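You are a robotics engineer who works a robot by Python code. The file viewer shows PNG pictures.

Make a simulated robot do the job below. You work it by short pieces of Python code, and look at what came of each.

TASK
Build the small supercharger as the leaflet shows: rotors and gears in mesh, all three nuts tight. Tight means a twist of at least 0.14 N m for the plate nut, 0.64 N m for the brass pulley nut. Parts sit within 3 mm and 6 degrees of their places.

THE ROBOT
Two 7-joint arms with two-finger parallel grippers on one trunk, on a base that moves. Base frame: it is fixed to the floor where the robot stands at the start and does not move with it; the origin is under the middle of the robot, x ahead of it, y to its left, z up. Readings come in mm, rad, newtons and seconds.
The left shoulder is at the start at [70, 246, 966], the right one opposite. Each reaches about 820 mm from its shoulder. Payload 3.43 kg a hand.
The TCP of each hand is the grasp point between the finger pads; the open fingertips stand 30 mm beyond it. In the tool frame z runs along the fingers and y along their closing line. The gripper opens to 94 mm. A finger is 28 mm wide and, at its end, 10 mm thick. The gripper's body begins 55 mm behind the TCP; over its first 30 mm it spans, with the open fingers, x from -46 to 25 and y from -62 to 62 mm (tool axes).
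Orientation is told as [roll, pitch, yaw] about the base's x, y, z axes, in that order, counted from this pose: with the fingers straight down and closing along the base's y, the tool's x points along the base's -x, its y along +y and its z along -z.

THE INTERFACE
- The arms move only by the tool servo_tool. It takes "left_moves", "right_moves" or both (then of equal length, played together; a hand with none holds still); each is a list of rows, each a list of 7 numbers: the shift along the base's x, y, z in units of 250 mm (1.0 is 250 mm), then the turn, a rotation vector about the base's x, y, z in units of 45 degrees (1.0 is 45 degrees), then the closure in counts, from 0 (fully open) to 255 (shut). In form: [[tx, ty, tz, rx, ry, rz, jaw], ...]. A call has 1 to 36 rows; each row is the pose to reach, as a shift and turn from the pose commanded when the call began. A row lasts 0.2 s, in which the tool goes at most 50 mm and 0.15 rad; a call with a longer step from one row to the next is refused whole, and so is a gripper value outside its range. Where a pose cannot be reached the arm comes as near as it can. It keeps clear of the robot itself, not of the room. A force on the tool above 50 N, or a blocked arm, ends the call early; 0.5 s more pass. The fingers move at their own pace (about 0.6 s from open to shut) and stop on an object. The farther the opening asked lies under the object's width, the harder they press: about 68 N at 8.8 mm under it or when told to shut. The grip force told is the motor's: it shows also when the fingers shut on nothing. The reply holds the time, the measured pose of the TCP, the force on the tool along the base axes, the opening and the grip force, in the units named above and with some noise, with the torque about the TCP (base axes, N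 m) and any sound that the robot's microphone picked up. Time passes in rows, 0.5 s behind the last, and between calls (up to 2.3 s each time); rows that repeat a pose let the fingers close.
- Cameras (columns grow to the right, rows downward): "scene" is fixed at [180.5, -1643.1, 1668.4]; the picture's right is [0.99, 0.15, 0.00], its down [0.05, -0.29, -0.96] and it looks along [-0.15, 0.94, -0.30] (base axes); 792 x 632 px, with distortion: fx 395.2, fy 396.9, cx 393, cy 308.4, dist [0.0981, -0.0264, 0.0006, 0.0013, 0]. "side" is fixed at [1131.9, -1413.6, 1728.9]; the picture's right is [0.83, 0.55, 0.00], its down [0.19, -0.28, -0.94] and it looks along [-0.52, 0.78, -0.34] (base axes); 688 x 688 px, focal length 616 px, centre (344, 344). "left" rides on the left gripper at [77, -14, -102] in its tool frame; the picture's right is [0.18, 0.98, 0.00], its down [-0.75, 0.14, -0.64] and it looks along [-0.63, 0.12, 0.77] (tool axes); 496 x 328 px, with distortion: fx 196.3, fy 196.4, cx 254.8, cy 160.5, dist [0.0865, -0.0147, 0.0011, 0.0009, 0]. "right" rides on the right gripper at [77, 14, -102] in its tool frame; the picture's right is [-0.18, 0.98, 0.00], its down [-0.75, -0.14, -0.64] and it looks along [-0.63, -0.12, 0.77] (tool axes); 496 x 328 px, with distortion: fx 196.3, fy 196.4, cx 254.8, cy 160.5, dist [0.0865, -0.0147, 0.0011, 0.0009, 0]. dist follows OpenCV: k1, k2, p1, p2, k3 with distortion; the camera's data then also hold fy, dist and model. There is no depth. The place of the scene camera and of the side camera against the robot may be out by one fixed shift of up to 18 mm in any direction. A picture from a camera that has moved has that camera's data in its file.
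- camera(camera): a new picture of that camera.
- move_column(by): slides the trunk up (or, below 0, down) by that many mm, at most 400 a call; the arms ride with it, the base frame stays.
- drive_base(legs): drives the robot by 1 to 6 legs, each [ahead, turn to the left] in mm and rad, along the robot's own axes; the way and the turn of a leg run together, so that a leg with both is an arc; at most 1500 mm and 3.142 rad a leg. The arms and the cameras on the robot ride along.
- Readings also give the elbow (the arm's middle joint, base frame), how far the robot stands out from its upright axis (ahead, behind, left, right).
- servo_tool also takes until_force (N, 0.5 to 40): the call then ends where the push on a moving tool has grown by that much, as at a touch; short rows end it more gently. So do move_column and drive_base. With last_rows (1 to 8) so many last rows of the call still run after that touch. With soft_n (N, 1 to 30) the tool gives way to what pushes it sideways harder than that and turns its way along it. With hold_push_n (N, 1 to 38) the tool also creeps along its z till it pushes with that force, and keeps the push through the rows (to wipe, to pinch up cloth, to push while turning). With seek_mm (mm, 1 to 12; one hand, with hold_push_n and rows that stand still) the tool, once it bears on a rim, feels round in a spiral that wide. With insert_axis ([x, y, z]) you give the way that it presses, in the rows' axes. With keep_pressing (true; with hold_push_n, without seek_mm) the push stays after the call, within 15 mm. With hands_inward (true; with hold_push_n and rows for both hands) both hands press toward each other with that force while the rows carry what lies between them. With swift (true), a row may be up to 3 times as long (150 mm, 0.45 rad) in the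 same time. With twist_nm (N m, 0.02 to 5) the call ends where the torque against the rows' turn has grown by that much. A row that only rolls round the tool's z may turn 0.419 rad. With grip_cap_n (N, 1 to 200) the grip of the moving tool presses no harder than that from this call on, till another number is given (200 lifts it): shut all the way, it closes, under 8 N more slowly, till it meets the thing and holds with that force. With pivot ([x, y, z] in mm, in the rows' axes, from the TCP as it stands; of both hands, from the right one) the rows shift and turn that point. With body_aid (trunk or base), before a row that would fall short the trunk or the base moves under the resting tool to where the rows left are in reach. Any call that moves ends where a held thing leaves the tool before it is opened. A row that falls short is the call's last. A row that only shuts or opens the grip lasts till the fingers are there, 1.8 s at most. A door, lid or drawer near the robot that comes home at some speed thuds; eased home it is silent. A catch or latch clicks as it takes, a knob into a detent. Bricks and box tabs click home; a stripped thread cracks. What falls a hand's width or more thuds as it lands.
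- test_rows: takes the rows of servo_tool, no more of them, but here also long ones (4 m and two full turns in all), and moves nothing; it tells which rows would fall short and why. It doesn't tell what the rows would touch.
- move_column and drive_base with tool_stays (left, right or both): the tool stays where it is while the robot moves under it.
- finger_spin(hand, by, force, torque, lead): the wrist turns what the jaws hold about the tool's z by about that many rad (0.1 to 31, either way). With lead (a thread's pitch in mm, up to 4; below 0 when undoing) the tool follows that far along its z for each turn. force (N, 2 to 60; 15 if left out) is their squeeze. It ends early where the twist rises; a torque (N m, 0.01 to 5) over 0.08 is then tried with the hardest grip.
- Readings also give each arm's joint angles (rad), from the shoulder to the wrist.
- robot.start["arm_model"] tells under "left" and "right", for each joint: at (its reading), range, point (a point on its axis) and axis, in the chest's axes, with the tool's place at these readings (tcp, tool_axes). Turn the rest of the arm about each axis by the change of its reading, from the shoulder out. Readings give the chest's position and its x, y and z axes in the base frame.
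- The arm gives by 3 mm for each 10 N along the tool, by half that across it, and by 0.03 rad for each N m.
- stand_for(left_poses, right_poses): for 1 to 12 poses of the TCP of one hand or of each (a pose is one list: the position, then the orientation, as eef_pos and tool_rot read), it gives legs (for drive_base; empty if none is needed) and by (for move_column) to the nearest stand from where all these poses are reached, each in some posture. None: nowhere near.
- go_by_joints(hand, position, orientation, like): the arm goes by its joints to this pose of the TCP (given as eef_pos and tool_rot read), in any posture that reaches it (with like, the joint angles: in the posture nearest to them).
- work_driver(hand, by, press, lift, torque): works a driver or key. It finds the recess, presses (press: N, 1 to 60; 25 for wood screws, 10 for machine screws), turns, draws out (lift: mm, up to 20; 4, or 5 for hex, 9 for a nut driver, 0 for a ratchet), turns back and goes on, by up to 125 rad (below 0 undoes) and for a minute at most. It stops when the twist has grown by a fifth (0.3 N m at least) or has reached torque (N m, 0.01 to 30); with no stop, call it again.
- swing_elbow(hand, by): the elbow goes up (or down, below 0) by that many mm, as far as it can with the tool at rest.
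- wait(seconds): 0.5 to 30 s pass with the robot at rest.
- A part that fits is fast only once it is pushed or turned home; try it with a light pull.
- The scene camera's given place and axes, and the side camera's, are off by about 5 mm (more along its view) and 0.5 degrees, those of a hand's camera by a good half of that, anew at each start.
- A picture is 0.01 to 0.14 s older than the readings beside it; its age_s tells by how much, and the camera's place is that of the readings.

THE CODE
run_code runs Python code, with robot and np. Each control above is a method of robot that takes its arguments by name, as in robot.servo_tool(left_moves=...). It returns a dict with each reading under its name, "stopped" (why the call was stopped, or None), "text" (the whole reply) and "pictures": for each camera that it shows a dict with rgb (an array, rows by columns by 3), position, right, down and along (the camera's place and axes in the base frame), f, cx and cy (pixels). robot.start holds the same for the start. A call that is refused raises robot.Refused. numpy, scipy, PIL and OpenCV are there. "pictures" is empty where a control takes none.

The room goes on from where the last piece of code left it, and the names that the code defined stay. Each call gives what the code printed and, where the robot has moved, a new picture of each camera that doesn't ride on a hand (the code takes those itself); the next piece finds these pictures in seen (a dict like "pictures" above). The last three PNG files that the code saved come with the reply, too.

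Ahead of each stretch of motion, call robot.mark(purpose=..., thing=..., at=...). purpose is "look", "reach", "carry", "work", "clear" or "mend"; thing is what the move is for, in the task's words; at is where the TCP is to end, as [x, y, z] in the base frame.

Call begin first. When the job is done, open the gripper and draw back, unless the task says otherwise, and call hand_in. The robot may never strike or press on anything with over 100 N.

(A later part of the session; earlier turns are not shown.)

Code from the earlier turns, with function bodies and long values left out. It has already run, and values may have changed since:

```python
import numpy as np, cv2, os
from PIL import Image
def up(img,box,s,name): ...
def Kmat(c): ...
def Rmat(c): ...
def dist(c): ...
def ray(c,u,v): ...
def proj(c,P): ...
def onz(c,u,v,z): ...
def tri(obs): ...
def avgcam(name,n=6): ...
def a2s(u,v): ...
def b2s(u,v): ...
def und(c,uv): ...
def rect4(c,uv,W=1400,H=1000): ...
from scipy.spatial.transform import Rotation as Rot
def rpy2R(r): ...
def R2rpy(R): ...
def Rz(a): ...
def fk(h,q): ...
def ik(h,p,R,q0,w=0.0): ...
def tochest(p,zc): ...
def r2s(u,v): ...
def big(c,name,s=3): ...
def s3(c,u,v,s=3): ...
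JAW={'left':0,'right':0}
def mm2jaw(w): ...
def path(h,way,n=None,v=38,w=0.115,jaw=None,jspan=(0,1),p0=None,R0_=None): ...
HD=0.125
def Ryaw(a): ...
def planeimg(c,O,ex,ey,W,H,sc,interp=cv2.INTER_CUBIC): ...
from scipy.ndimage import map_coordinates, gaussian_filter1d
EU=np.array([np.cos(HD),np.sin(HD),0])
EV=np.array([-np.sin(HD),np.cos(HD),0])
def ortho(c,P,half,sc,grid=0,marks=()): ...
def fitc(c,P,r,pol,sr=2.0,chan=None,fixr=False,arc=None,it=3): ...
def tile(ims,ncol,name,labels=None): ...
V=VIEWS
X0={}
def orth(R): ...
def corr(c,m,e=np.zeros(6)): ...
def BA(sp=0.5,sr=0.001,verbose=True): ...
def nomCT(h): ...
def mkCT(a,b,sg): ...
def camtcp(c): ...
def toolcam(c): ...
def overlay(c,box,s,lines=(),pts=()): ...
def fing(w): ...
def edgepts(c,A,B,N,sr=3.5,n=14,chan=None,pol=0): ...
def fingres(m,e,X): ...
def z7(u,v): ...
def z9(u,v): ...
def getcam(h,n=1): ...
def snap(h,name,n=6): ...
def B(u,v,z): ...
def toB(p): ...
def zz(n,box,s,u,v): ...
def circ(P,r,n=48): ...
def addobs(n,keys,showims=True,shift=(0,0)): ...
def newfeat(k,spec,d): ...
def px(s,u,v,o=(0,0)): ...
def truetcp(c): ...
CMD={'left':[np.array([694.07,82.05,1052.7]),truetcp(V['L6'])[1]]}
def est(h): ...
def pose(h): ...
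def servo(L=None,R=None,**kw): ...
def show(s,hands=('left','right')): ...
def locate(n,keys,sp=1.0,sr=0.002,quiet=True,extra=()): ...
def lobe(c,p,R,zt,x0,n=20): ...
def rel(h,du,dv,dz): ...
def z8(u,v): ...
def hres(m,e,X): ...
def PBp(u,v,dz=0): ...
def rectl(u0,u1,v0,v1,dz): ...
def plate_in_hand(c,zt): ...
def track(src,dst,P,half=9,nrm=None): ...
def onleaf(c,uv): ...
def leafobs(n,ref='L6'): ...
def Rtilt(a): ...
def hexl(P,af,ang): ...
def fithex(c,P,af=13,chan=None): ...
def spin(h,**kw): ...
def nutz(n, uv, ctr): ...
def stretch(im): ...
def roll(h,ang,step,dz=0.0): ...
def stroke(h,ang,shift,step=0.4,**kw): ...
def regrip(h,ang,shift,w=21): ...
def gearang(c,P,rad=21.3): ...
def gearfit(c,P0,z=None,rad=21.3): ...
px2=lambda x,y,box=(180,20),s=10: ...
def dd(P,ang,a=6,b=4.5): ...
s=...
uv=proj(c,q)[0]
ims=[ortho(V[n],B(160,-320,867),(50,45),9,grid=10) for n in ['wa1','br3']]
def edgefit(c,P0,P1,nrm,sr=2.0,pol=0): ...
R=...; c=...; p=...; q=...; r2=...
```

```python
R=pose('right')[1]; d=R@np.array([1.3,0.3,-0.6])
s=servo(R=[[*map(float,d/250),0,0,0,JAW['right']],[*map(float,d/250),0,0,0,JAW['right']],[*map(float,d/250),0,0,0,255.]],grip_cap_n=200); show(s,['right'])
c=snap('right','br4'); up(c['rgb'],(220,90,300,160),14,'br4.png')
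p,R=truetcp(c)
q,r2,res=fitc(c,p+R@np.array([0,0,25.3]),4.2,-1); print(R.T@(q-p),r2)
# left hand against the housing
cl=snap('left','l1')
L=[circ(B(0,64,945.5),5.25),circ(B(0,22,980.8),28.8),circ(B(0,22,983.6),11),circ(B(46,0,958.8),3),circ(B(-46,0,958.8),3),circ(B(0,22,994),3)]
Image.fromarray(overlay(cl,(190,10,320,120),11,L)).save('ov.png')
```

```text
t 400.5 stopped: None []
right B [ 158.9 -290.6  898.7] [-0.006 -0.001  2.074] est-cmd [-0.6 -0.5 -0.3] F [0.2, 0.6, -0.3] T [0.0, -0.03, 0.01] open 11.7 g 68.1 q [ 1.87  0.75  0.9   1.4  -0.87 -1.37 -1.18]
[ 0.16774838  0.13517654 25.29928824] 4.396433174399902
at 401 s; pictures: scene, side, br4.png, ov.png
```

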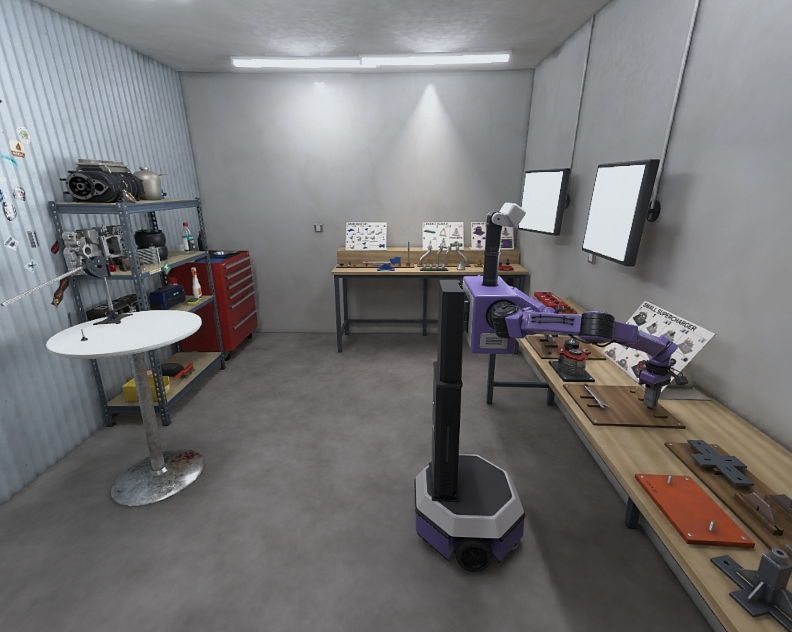

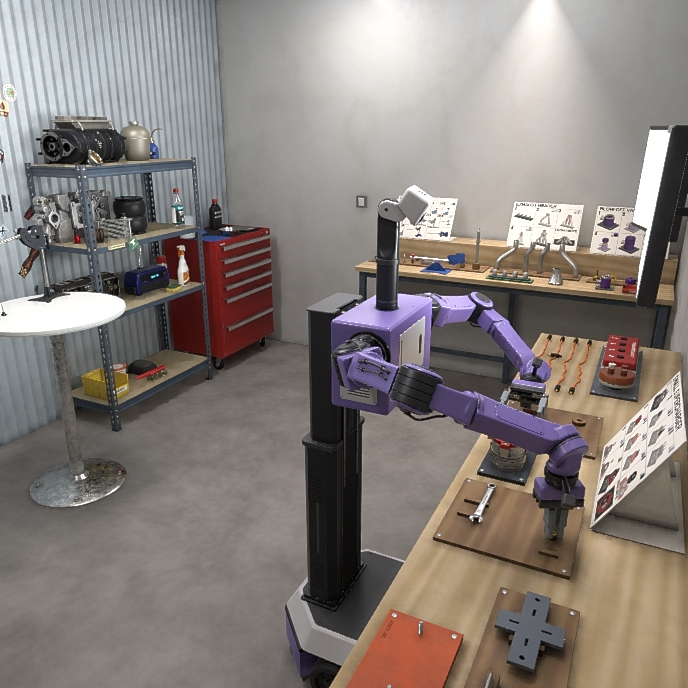

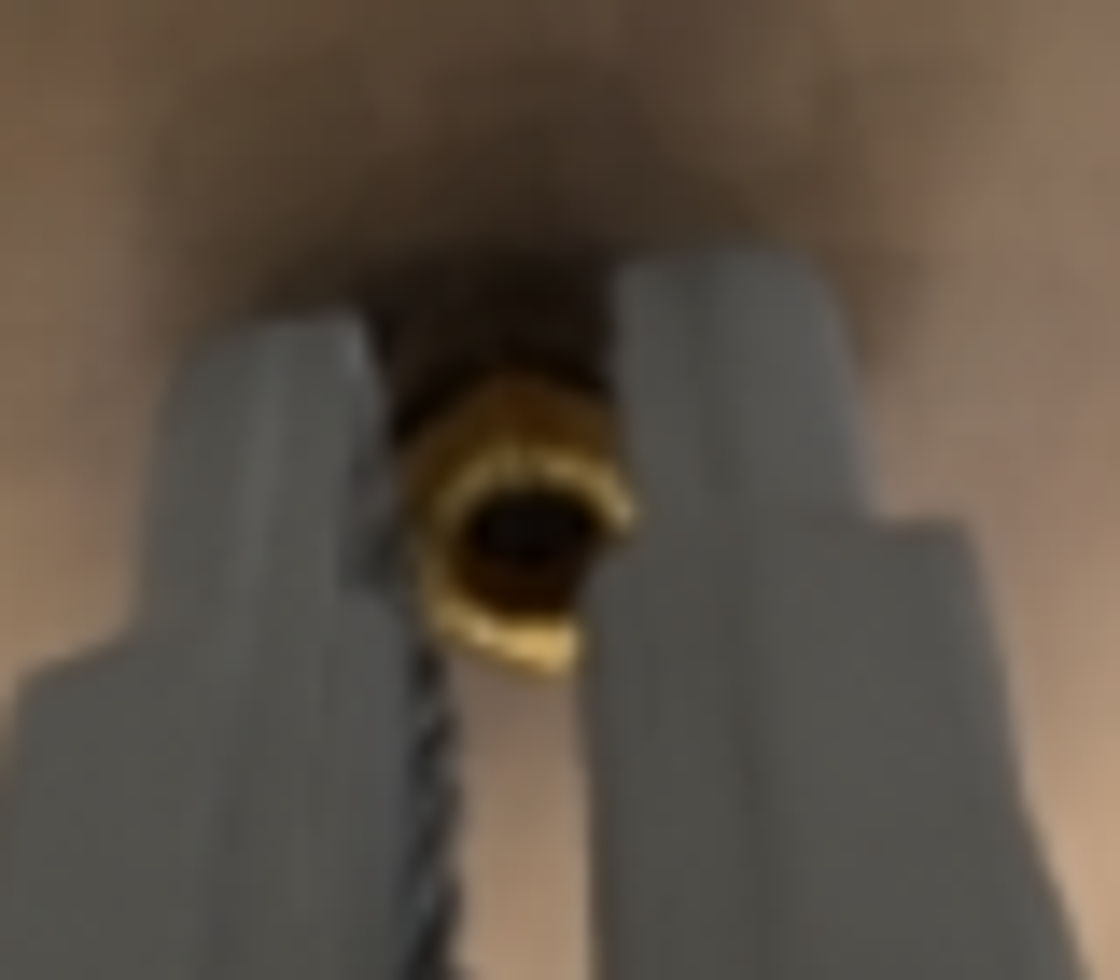

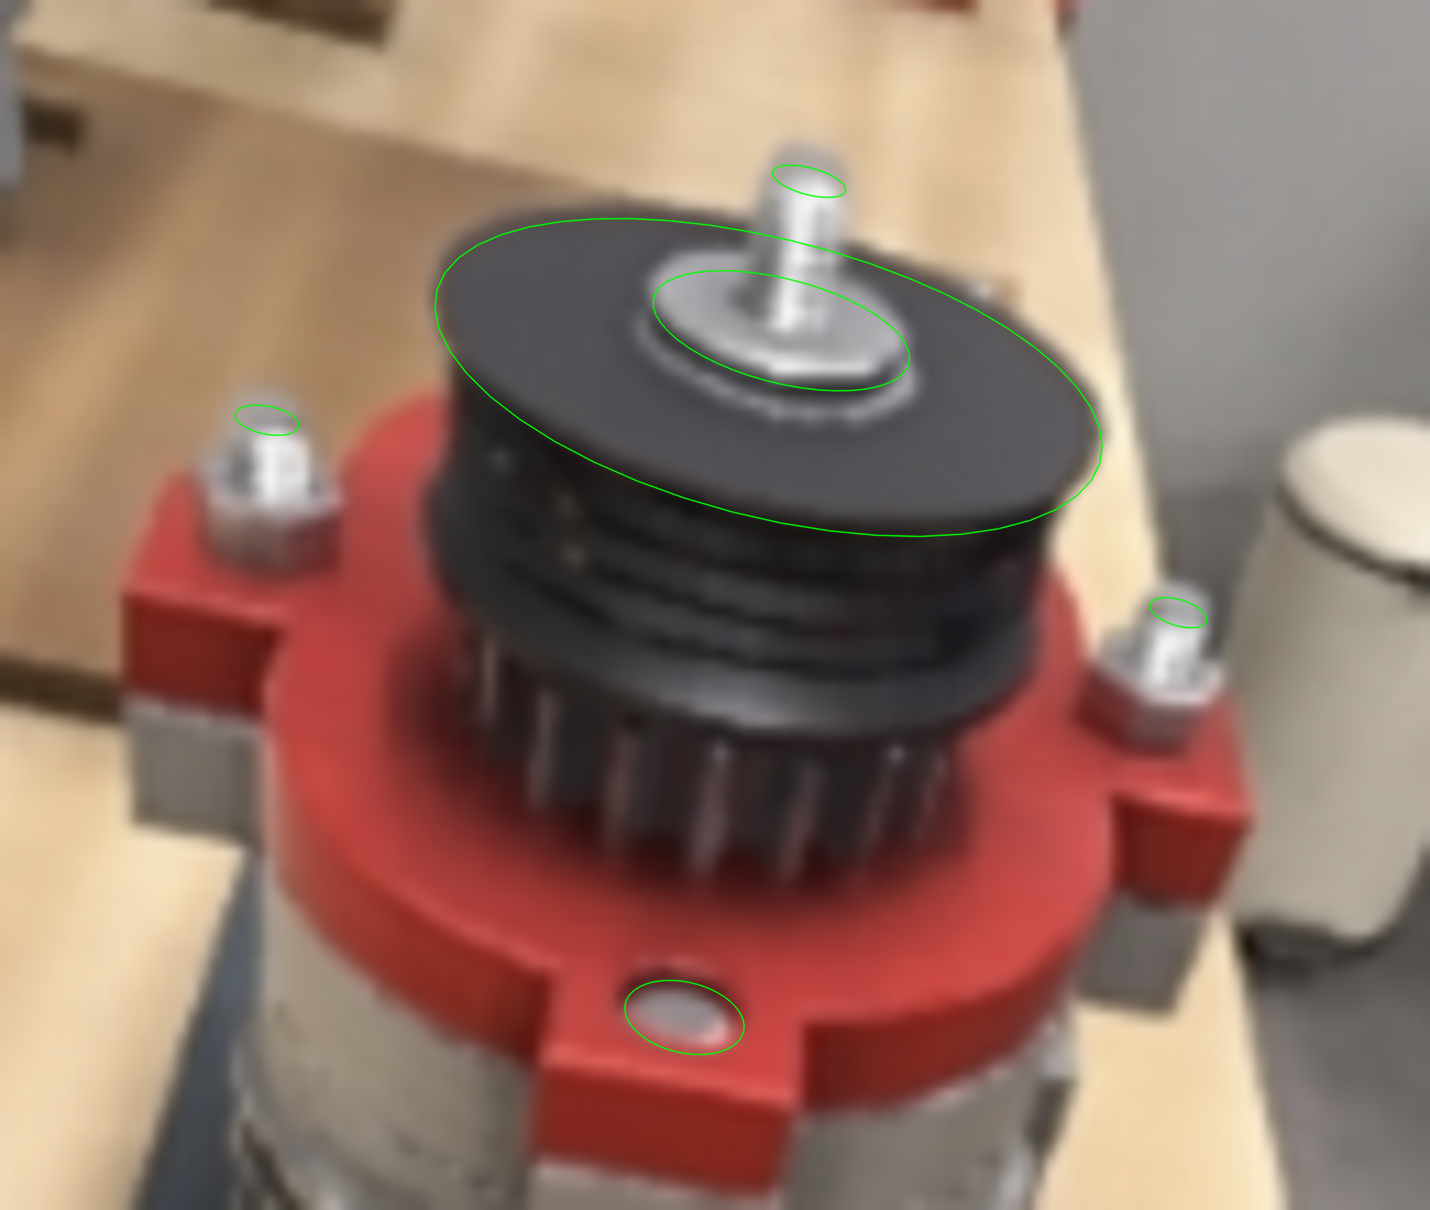

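```python
pl,Rl=locate('l1',['dwL'],extra=[('sF',B(46,0,958.8),px2(265,407,(190,10),11),0.4),('sN',B(-46,0,958.8),px2(1178,598,(190,10),11),0.4)])
print(est('left')[0]-CMD['left'][0], Rot.from_matrix(Rl@Rtilt(np.radians(80)).T).as_rotvec())
def rowto(h,P,rv,jaw): return [*map(float,(P-CMD[h][0])/250),*map(float,np.array(rv)/(np.pi/4)),float(jaw)]
y0=R2rpy(CMD['right'][1])[2]-HD
for lp in [B(0,43,974)]:
    Lr=rowto('left',lp,[0,0,0],100)
    seq=[(B(150,-280,980),y0),(B(0,22,1040),y0)]+[(B(0,22,1015),a) for a in (y0,2.6,3.1,3.6,3.9,4.2,3.5,2.5,1.5,0.5,0,-0.4,-0.7,-1.0)]
    Rr=[rowto('right',P,[0,0,a-y0],255) for P,a in seq]
    print(robot.test_rows(left_moves=[Lr]*len(Rr),right_moves=Rr)['text'])
```

```text
l1 TCP B [ -1.54 141.67 961.9 ] [-0.0204  1.3819  1.5486] vs cmd [-1.64 -0.38 -1.1 ] [('dwL', 4.8, [0.1, -0.1]), ('sF', 0.0, [-0.4, 0.3]), ('sN', 0.0, [-0.3, 0.5])]
[-0.88241276  0.36000816 -0.8314211 ] [ 0.01472678 -0.00202666 -0.00209384]
every row is in reach
at 401 s; pictures: scene, side
```

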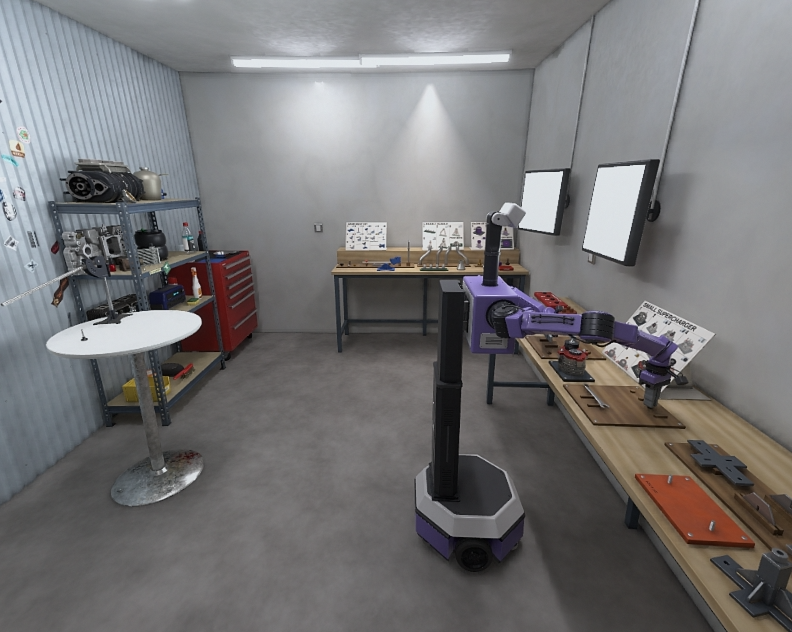

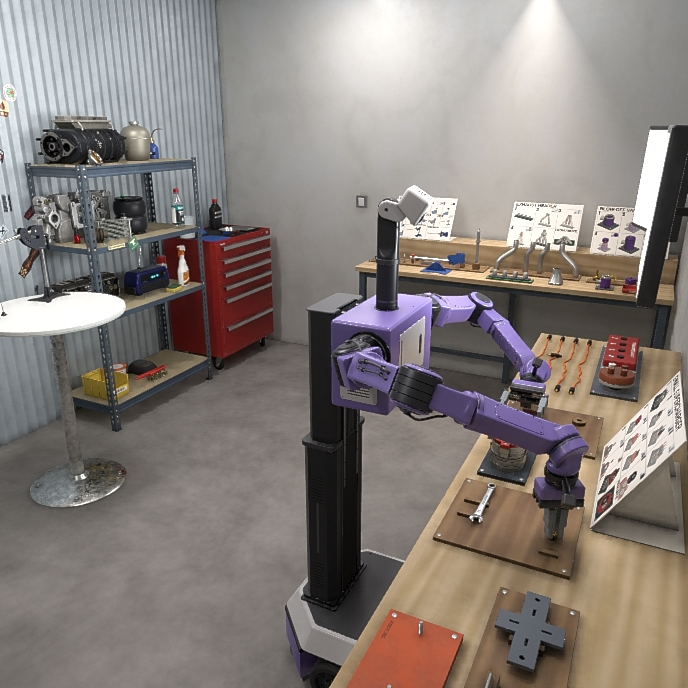

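```python
CMD['left'][0]=(pl+est('left')[0])/2
robot.mark(purpose='reach',thing='pulley',at=[float(x) for x in B(0,43,974)])
s=servo(L=path('left',[(B(0,100,974),None),(B(0,68,974.5),None)],v=16,jaw=mm2jaw(74),jspan=(0,0.6)))
show(s,['left'])
cl=snap('left','l2')
Image.fromarray(overlay(cl,(160,20,350,190),7,L)).save('ov.png')
```

```text
t 402.5 stopped: None []
left B [  0.4  67.1 975.6] [-0.024  1.383  1.541] est-cmd [ 0.4 -0.9  1.1] F [0.4, -0.1, -0.8] T [0.0, 0.03, 0.02] open 74.1 g 0.0 q [ 1.12  1.11  1.61  2.03  2.62  0.71 -1.9 ]
at 403 s; pictures: scene, side, ov.png
```

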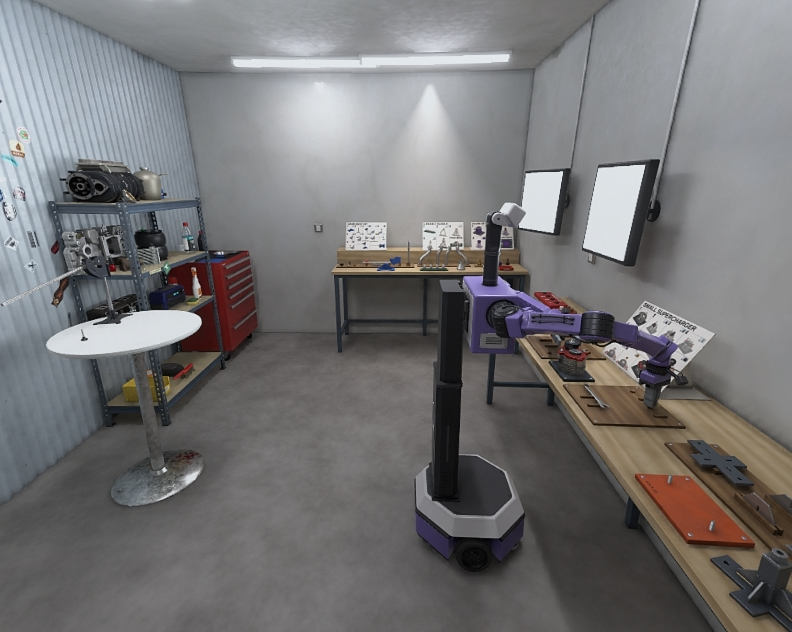

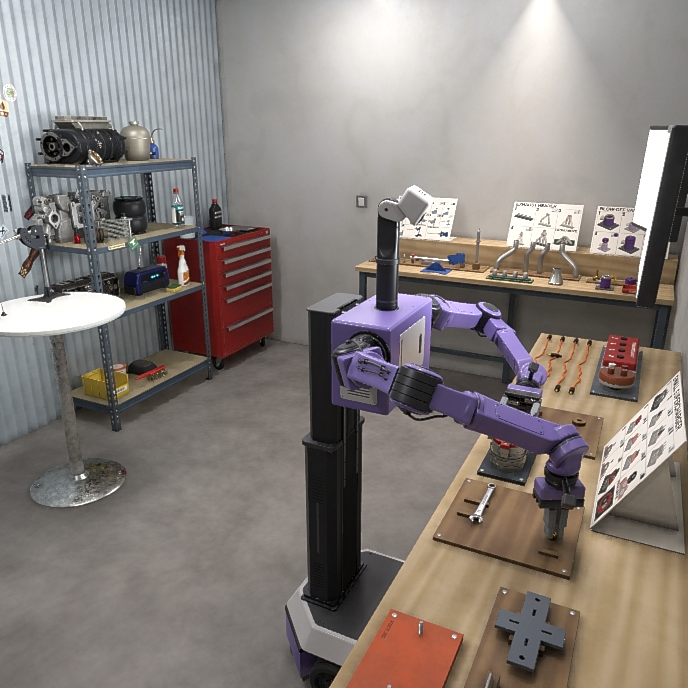

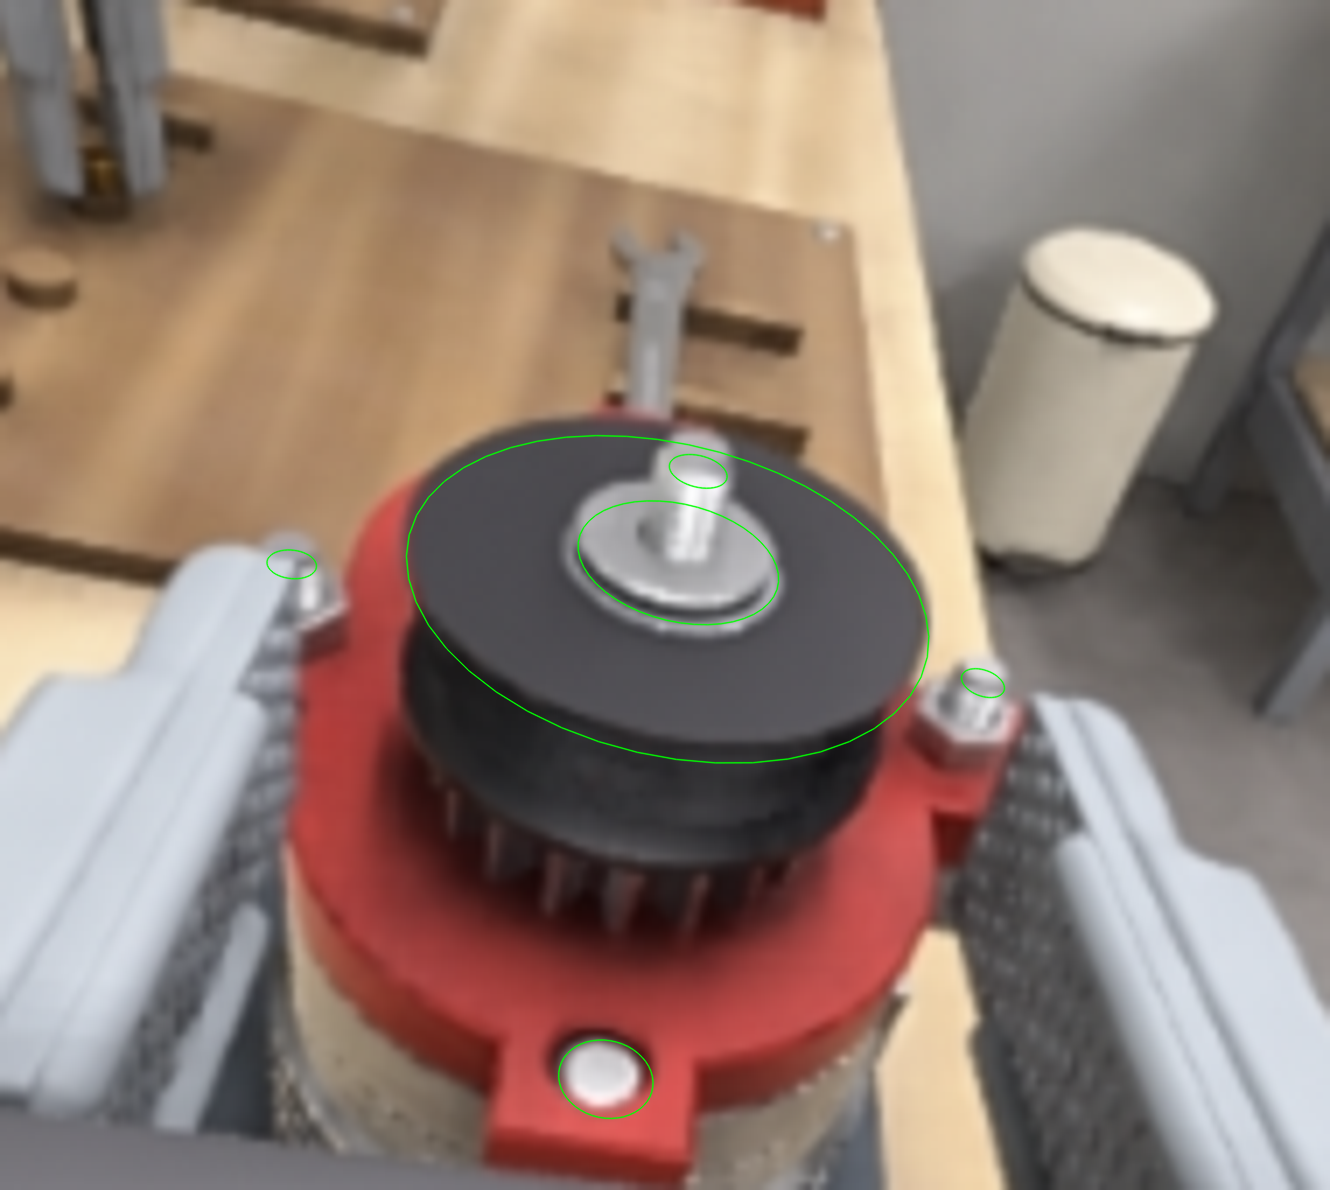

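```python
pl,Rl=locate('l2',['dwL'],extra=[('sF',B(46,0,958.8),px2(288,546,(160,20),7),0.4),('sN',B(-46,0,958.8),px2(982,668,(160,20),7),0.3)])
cl=V['l2']
q,r2,res=fitc(cl,B(0,22,981.3),28.8,0,sr=2.0); print('pulley',toB(q),r2,res)
tipmid=pl+Rl@np.array([0,0,21.]); print('grip point now',toB(tipmid), 'closing axis',toB(B(0,0,0)+Rl[:,1]))
Image.fromarray(overlay(cl,(160,20,350,190),7,L+[circ(q,r2)])).save('ov.png')
```

```text
l2 TCP B [ -0.73  66.97 974.22] [-0.0258  1.3807  1.5395] vs cmd [-0.73 -1.03 -0.28] [('dwL', 5.2, [0.1, -0.1]), ('sF', 0.0, [-0.7, 0.3]), ('sN', 0.0, [-0.1, 0.3])]
pulley [ -0.36590626  22.1028215  981.3       ] 28.67470863902541 0.10284883503632461
grip point now [ -0.83364565  46.34788936 970.25376979] closing axis [-0.99997036  0.0059606  -0.00487299]
at 403 s; pictures: ov.png
```

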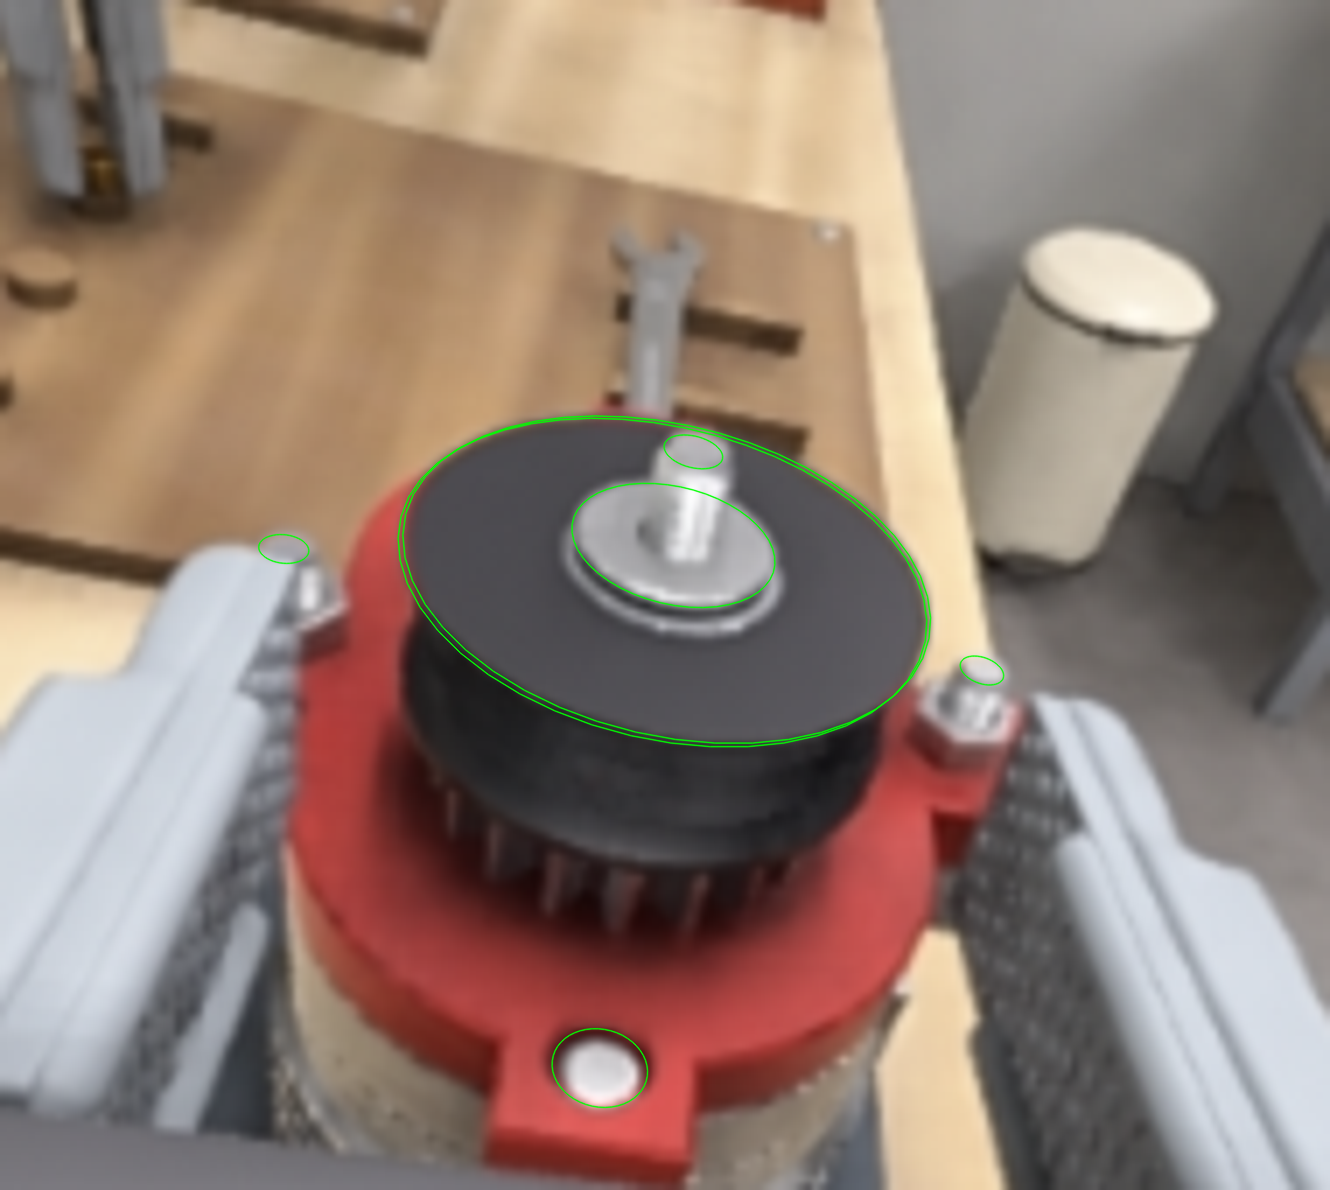

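```python
s=servo(L=path('left',[(rel('left',0.6,-24.5,-1.0),None)],v=5),until_force=4); show(s,['left'])
if not s['stopped']:
    s=servo(L=[[0.,0,0,0,0,0,255.]],grip_cap_n=50); show(s,['left'])
cl=snap('left','l3'); up(cl['rgb'],(160,30,350,200),7,'l3.png')
```

```text
t 404.4 stopped: None []
left B [  1.3  43.9 973.5] [-0.02   1.383  1.545] est-cmd [0.7 0.4 0. ] F [0.4, 0.0, -0.1] T [0.0, 0.02, 0.0] open 74.1 g 0.0 q [ 1.09  1.04  1.64  2.02  2.57  0.65 -1.83]
t 405.8 stopped: None []
left B [  0.3  42.7 974.7] [-0.009  1.384  1.561] est-cmd [-0.3 -0.8  1.2] F [0.1, -0.9, 1.0] T [-0.01, 0.05, 0.01] open 56.4 g 41.4 q [ 1.09  1.04  1.64  2.02  2.58  0.64 -1.82]
at 406 s; pictures: scene, side, l3.png
```

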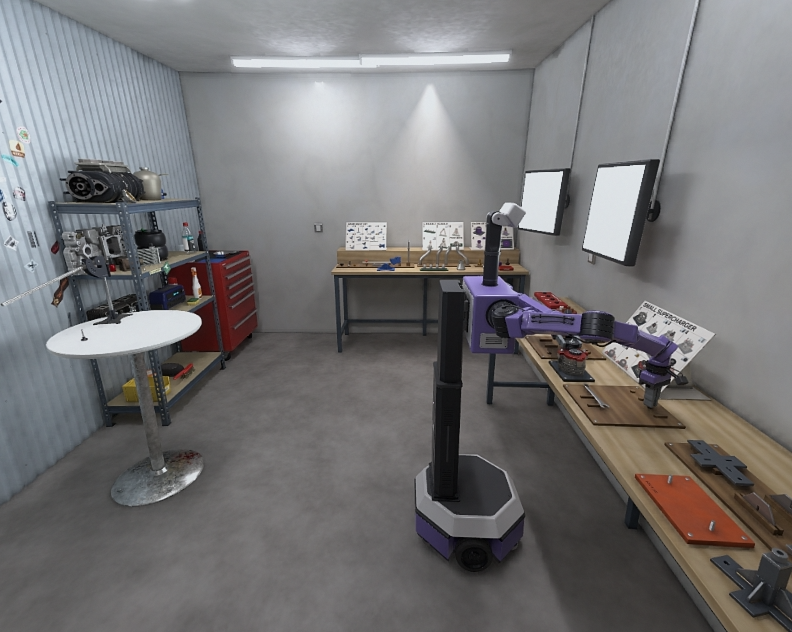

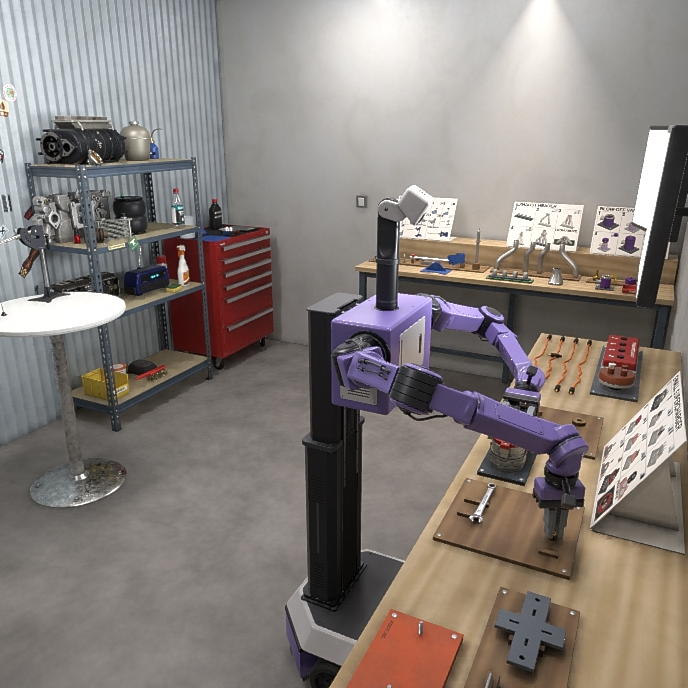

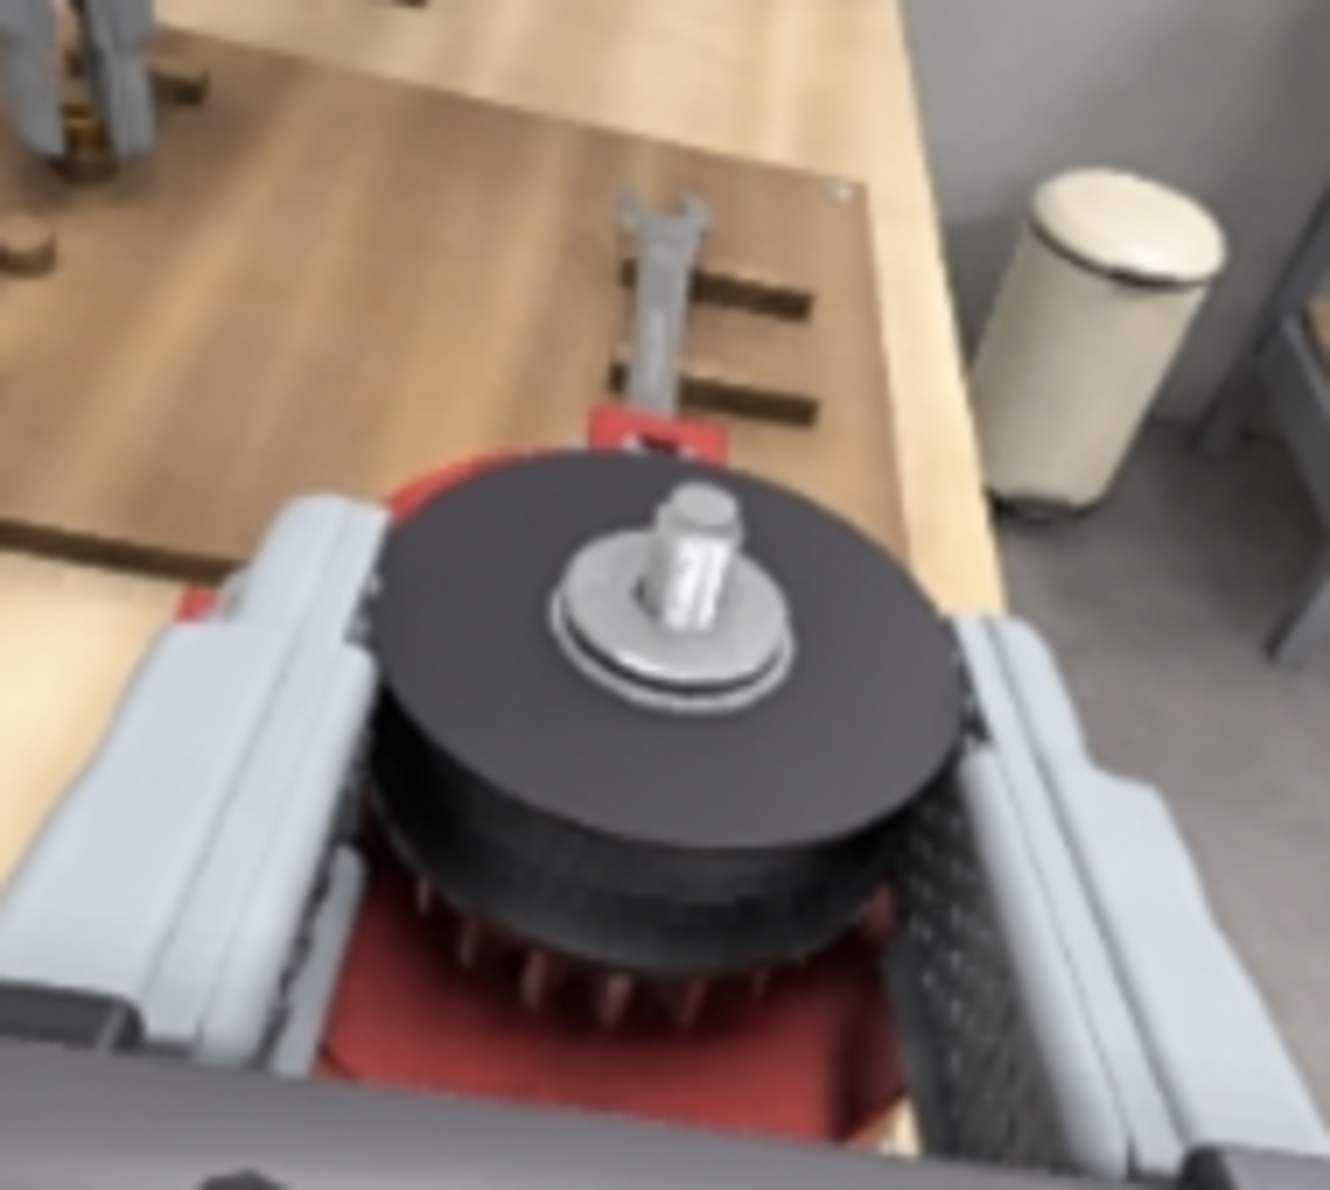

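```python
Y1=Ryaw(HD+3.6)
robot.mark(purpose='carry',thing='brass nut',at=[float(x) for x in B(0,22,1020)])
s=servo(R=path('right',[(rel('right',0,0,22),None),(B(140,-262,975),Ryaw(HD+2.2)),(B(75,-150,1028),Ryaw(HD+2.75)),(B(8,-8,1044),Ryaw(HD+3.5)),(B(-0.2,22,1036),Y1)],v=28))
show(s)
c=snap('right','bn1'); big(c,'bn1.png',3)
cl=snap('left','bn1l'); up(cl['rgb'],(190,30,330,160),8,'bn1l.png')
```

```text
t 410.3 stopped: None []
left B [  0.3  42.7 974.7] [-0.009  1.384  1.561] est-cmd [-0.3 -0.8  1.2] F [-0.7, -0.3, 0.3] T [0.01, -0.03, 0.0] open 56.4 g 41.3 q [ 1.09  1.04  1.64  2.02  2.58  0.64 -1.83]
right B [   1.    22.2 1036.4] [-0.004  0.004 -2.685] est-cmd [1.2 0.2 0.4] F [-0.8, -0.2, -0.1] T [-0.01, -0.01, 0.0] open 11.7 g 68.4 q [ 1.99  0.31  1.33  1.78 -0.7  -1.66 -1.71]
at 410 s; pictures: scene, side, bn1.png, bn1l.png
```

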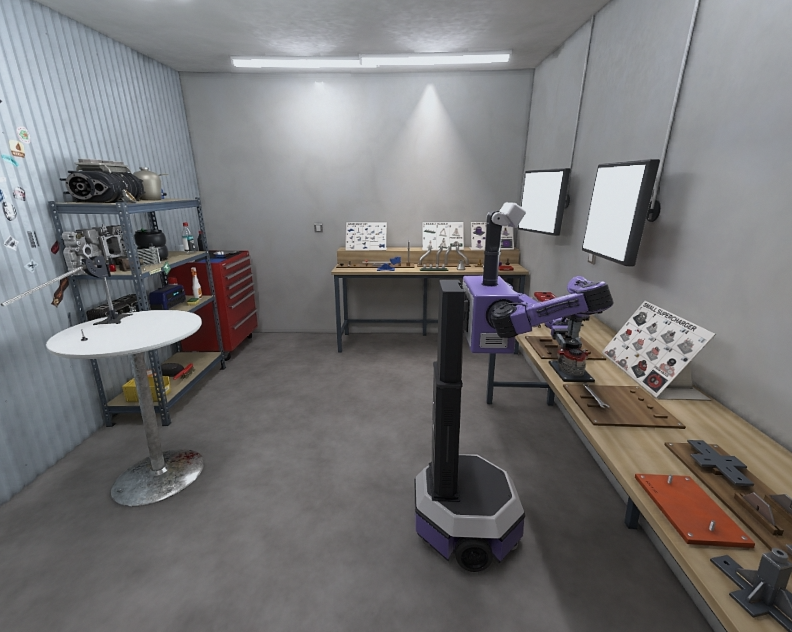

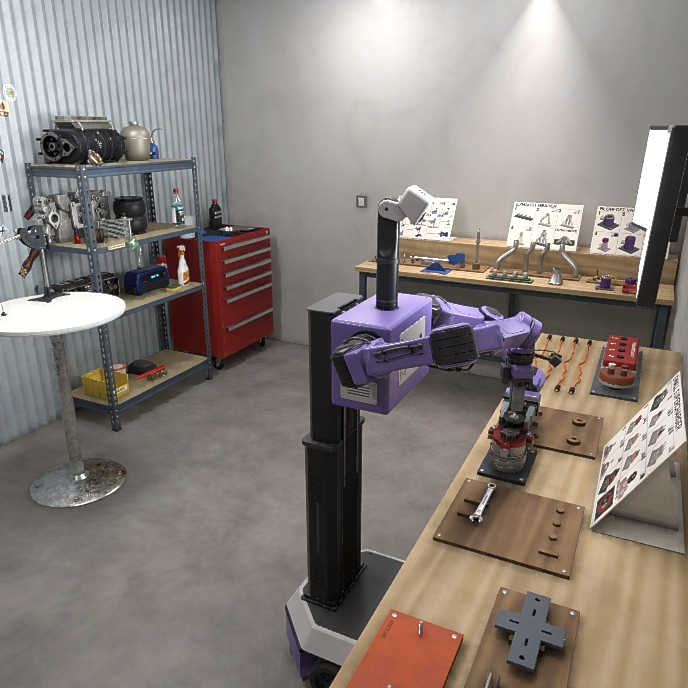

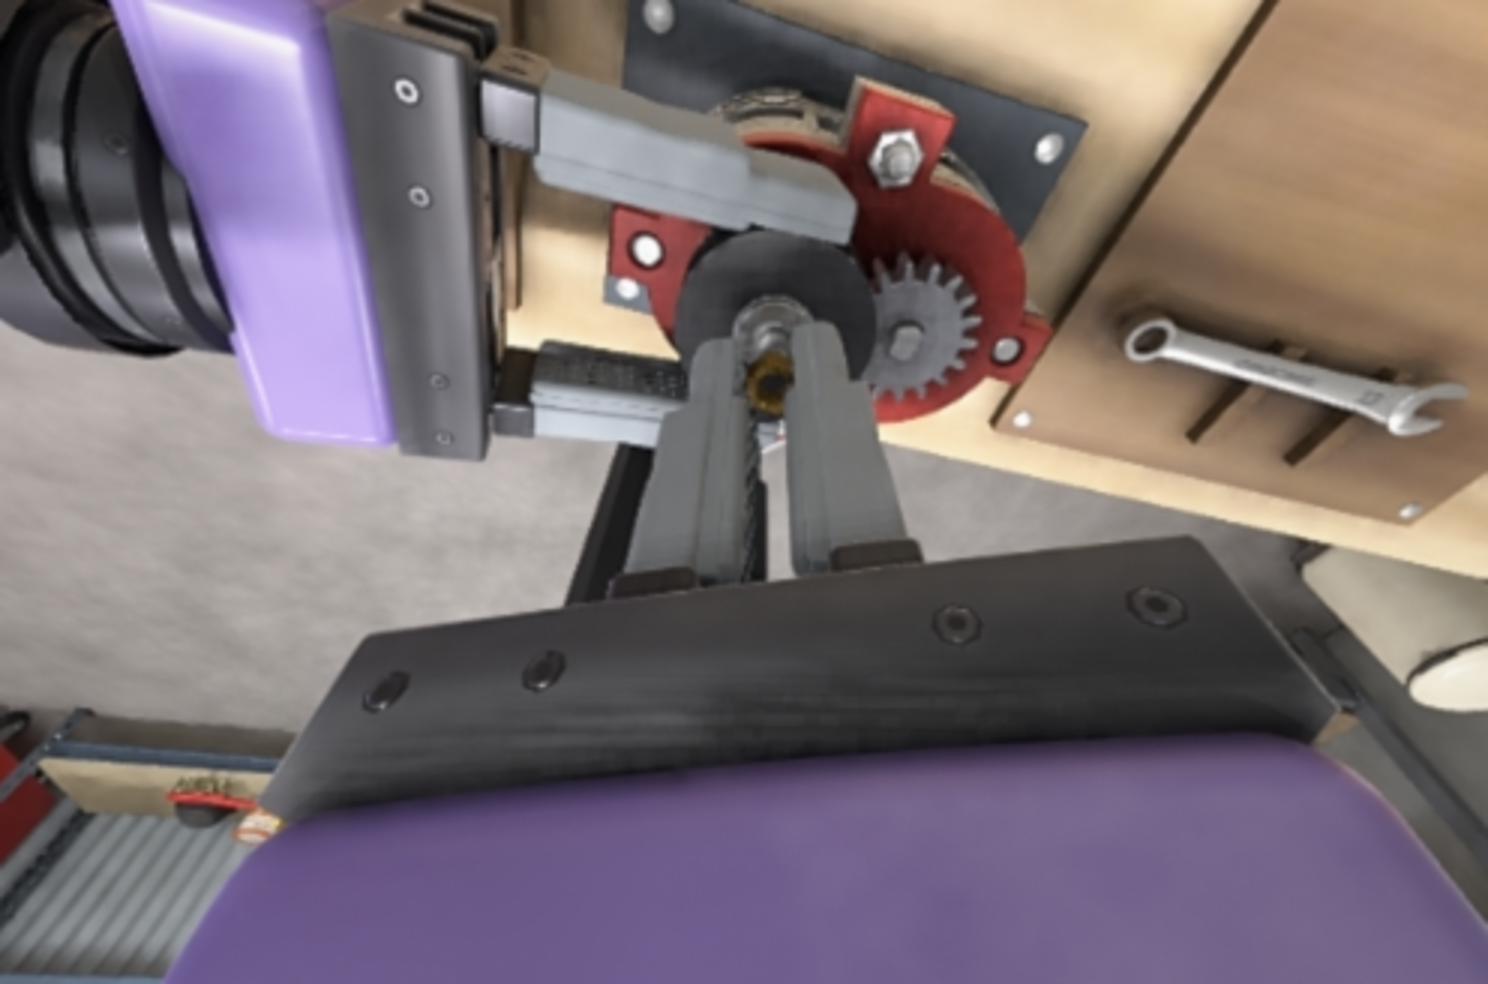

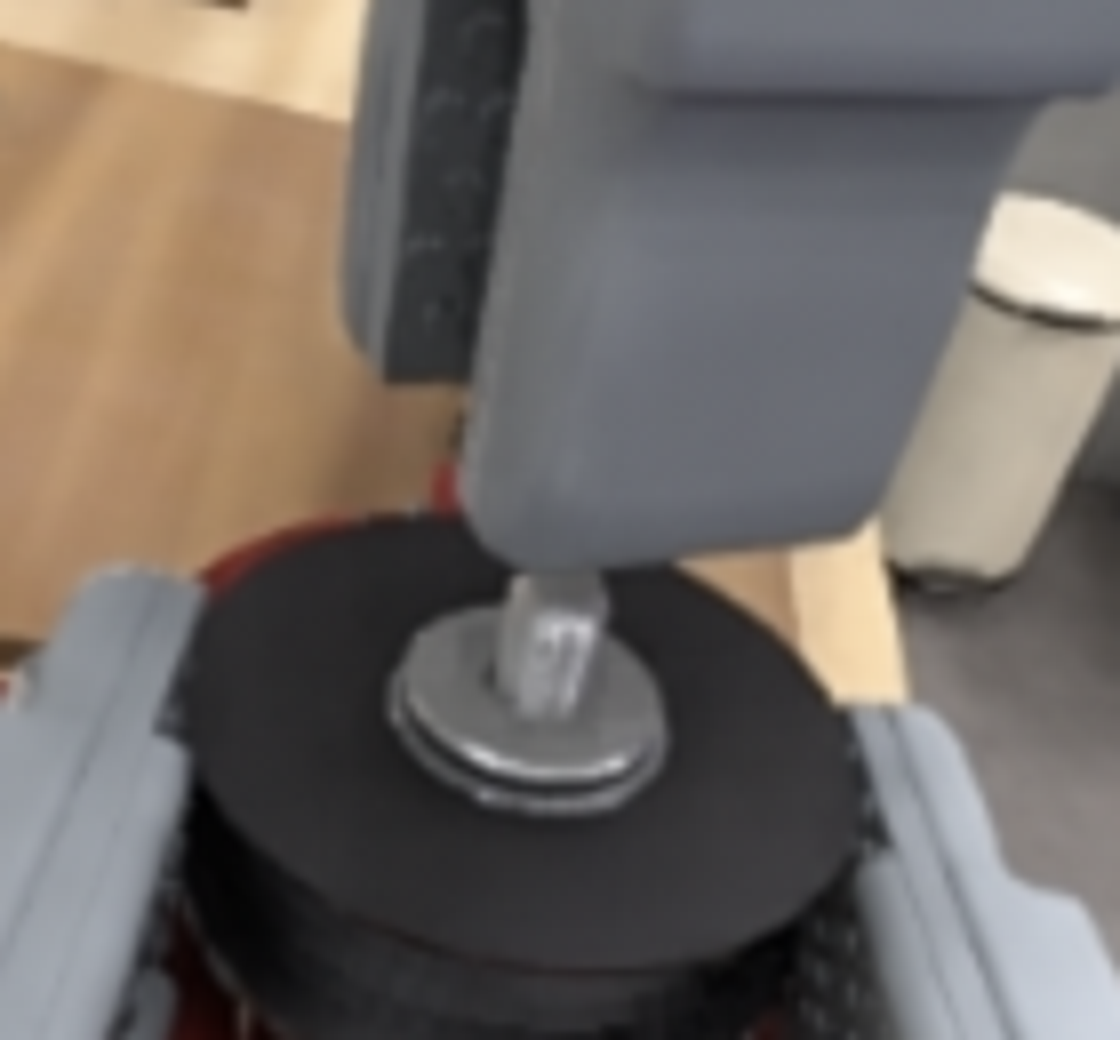

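```python
c=V['bn1']
p,R=locate('bn1',['dwL','dwR','b_fR','b_fL'])
q,r2,res=fitc(c,p+R@np.array([0,0,25.3]),4.2,-1); NT=R.T@(q-p); print('nut in tool',NT,r2)
print('nut bottom',toB(p+R@np.array([0.15,0.1,32.])))
q,r2,res=fitc(c,B(0,22,981.2),28.7,0,arc=(HD+0.9,HD+2.0),fixr=True); print(toB(q))
Image.fromarray(overlay(c,(205,65,305,150),13,[circ(B(0,22,981.2),28.7),circ(B(0,22,983.8),11),circ(B(0,22,994),3),circ(B(0,64,945.5),5.25),circ(p+R@np.array([0,0,25.3]),4.2)])).save('ov.png')
```

```text
bn1 TCP B [   1.03   22.02 1037.56] [-0.0041  0.0048 -2.683 ] vs cmd [1.23 0.02 1.56] [('dwL', 5.3, [-0.1, 0.2]), ('dwR', 5.2, [0.0, -0.1]), ('b_fR', 4.9, [-0.1, 0.2]), ('b_fL', 5.1, [0.3, -0.6])]
nut in tool [ 0.10363856 -0.57009578 25.30285628] 4.067546612049167
nut bottom [   1.2905932    22.18283584 1005.56128253]
[ -0.1272768  22.1637468 981.2      ]
at 410 s; pictures: ov.png
```

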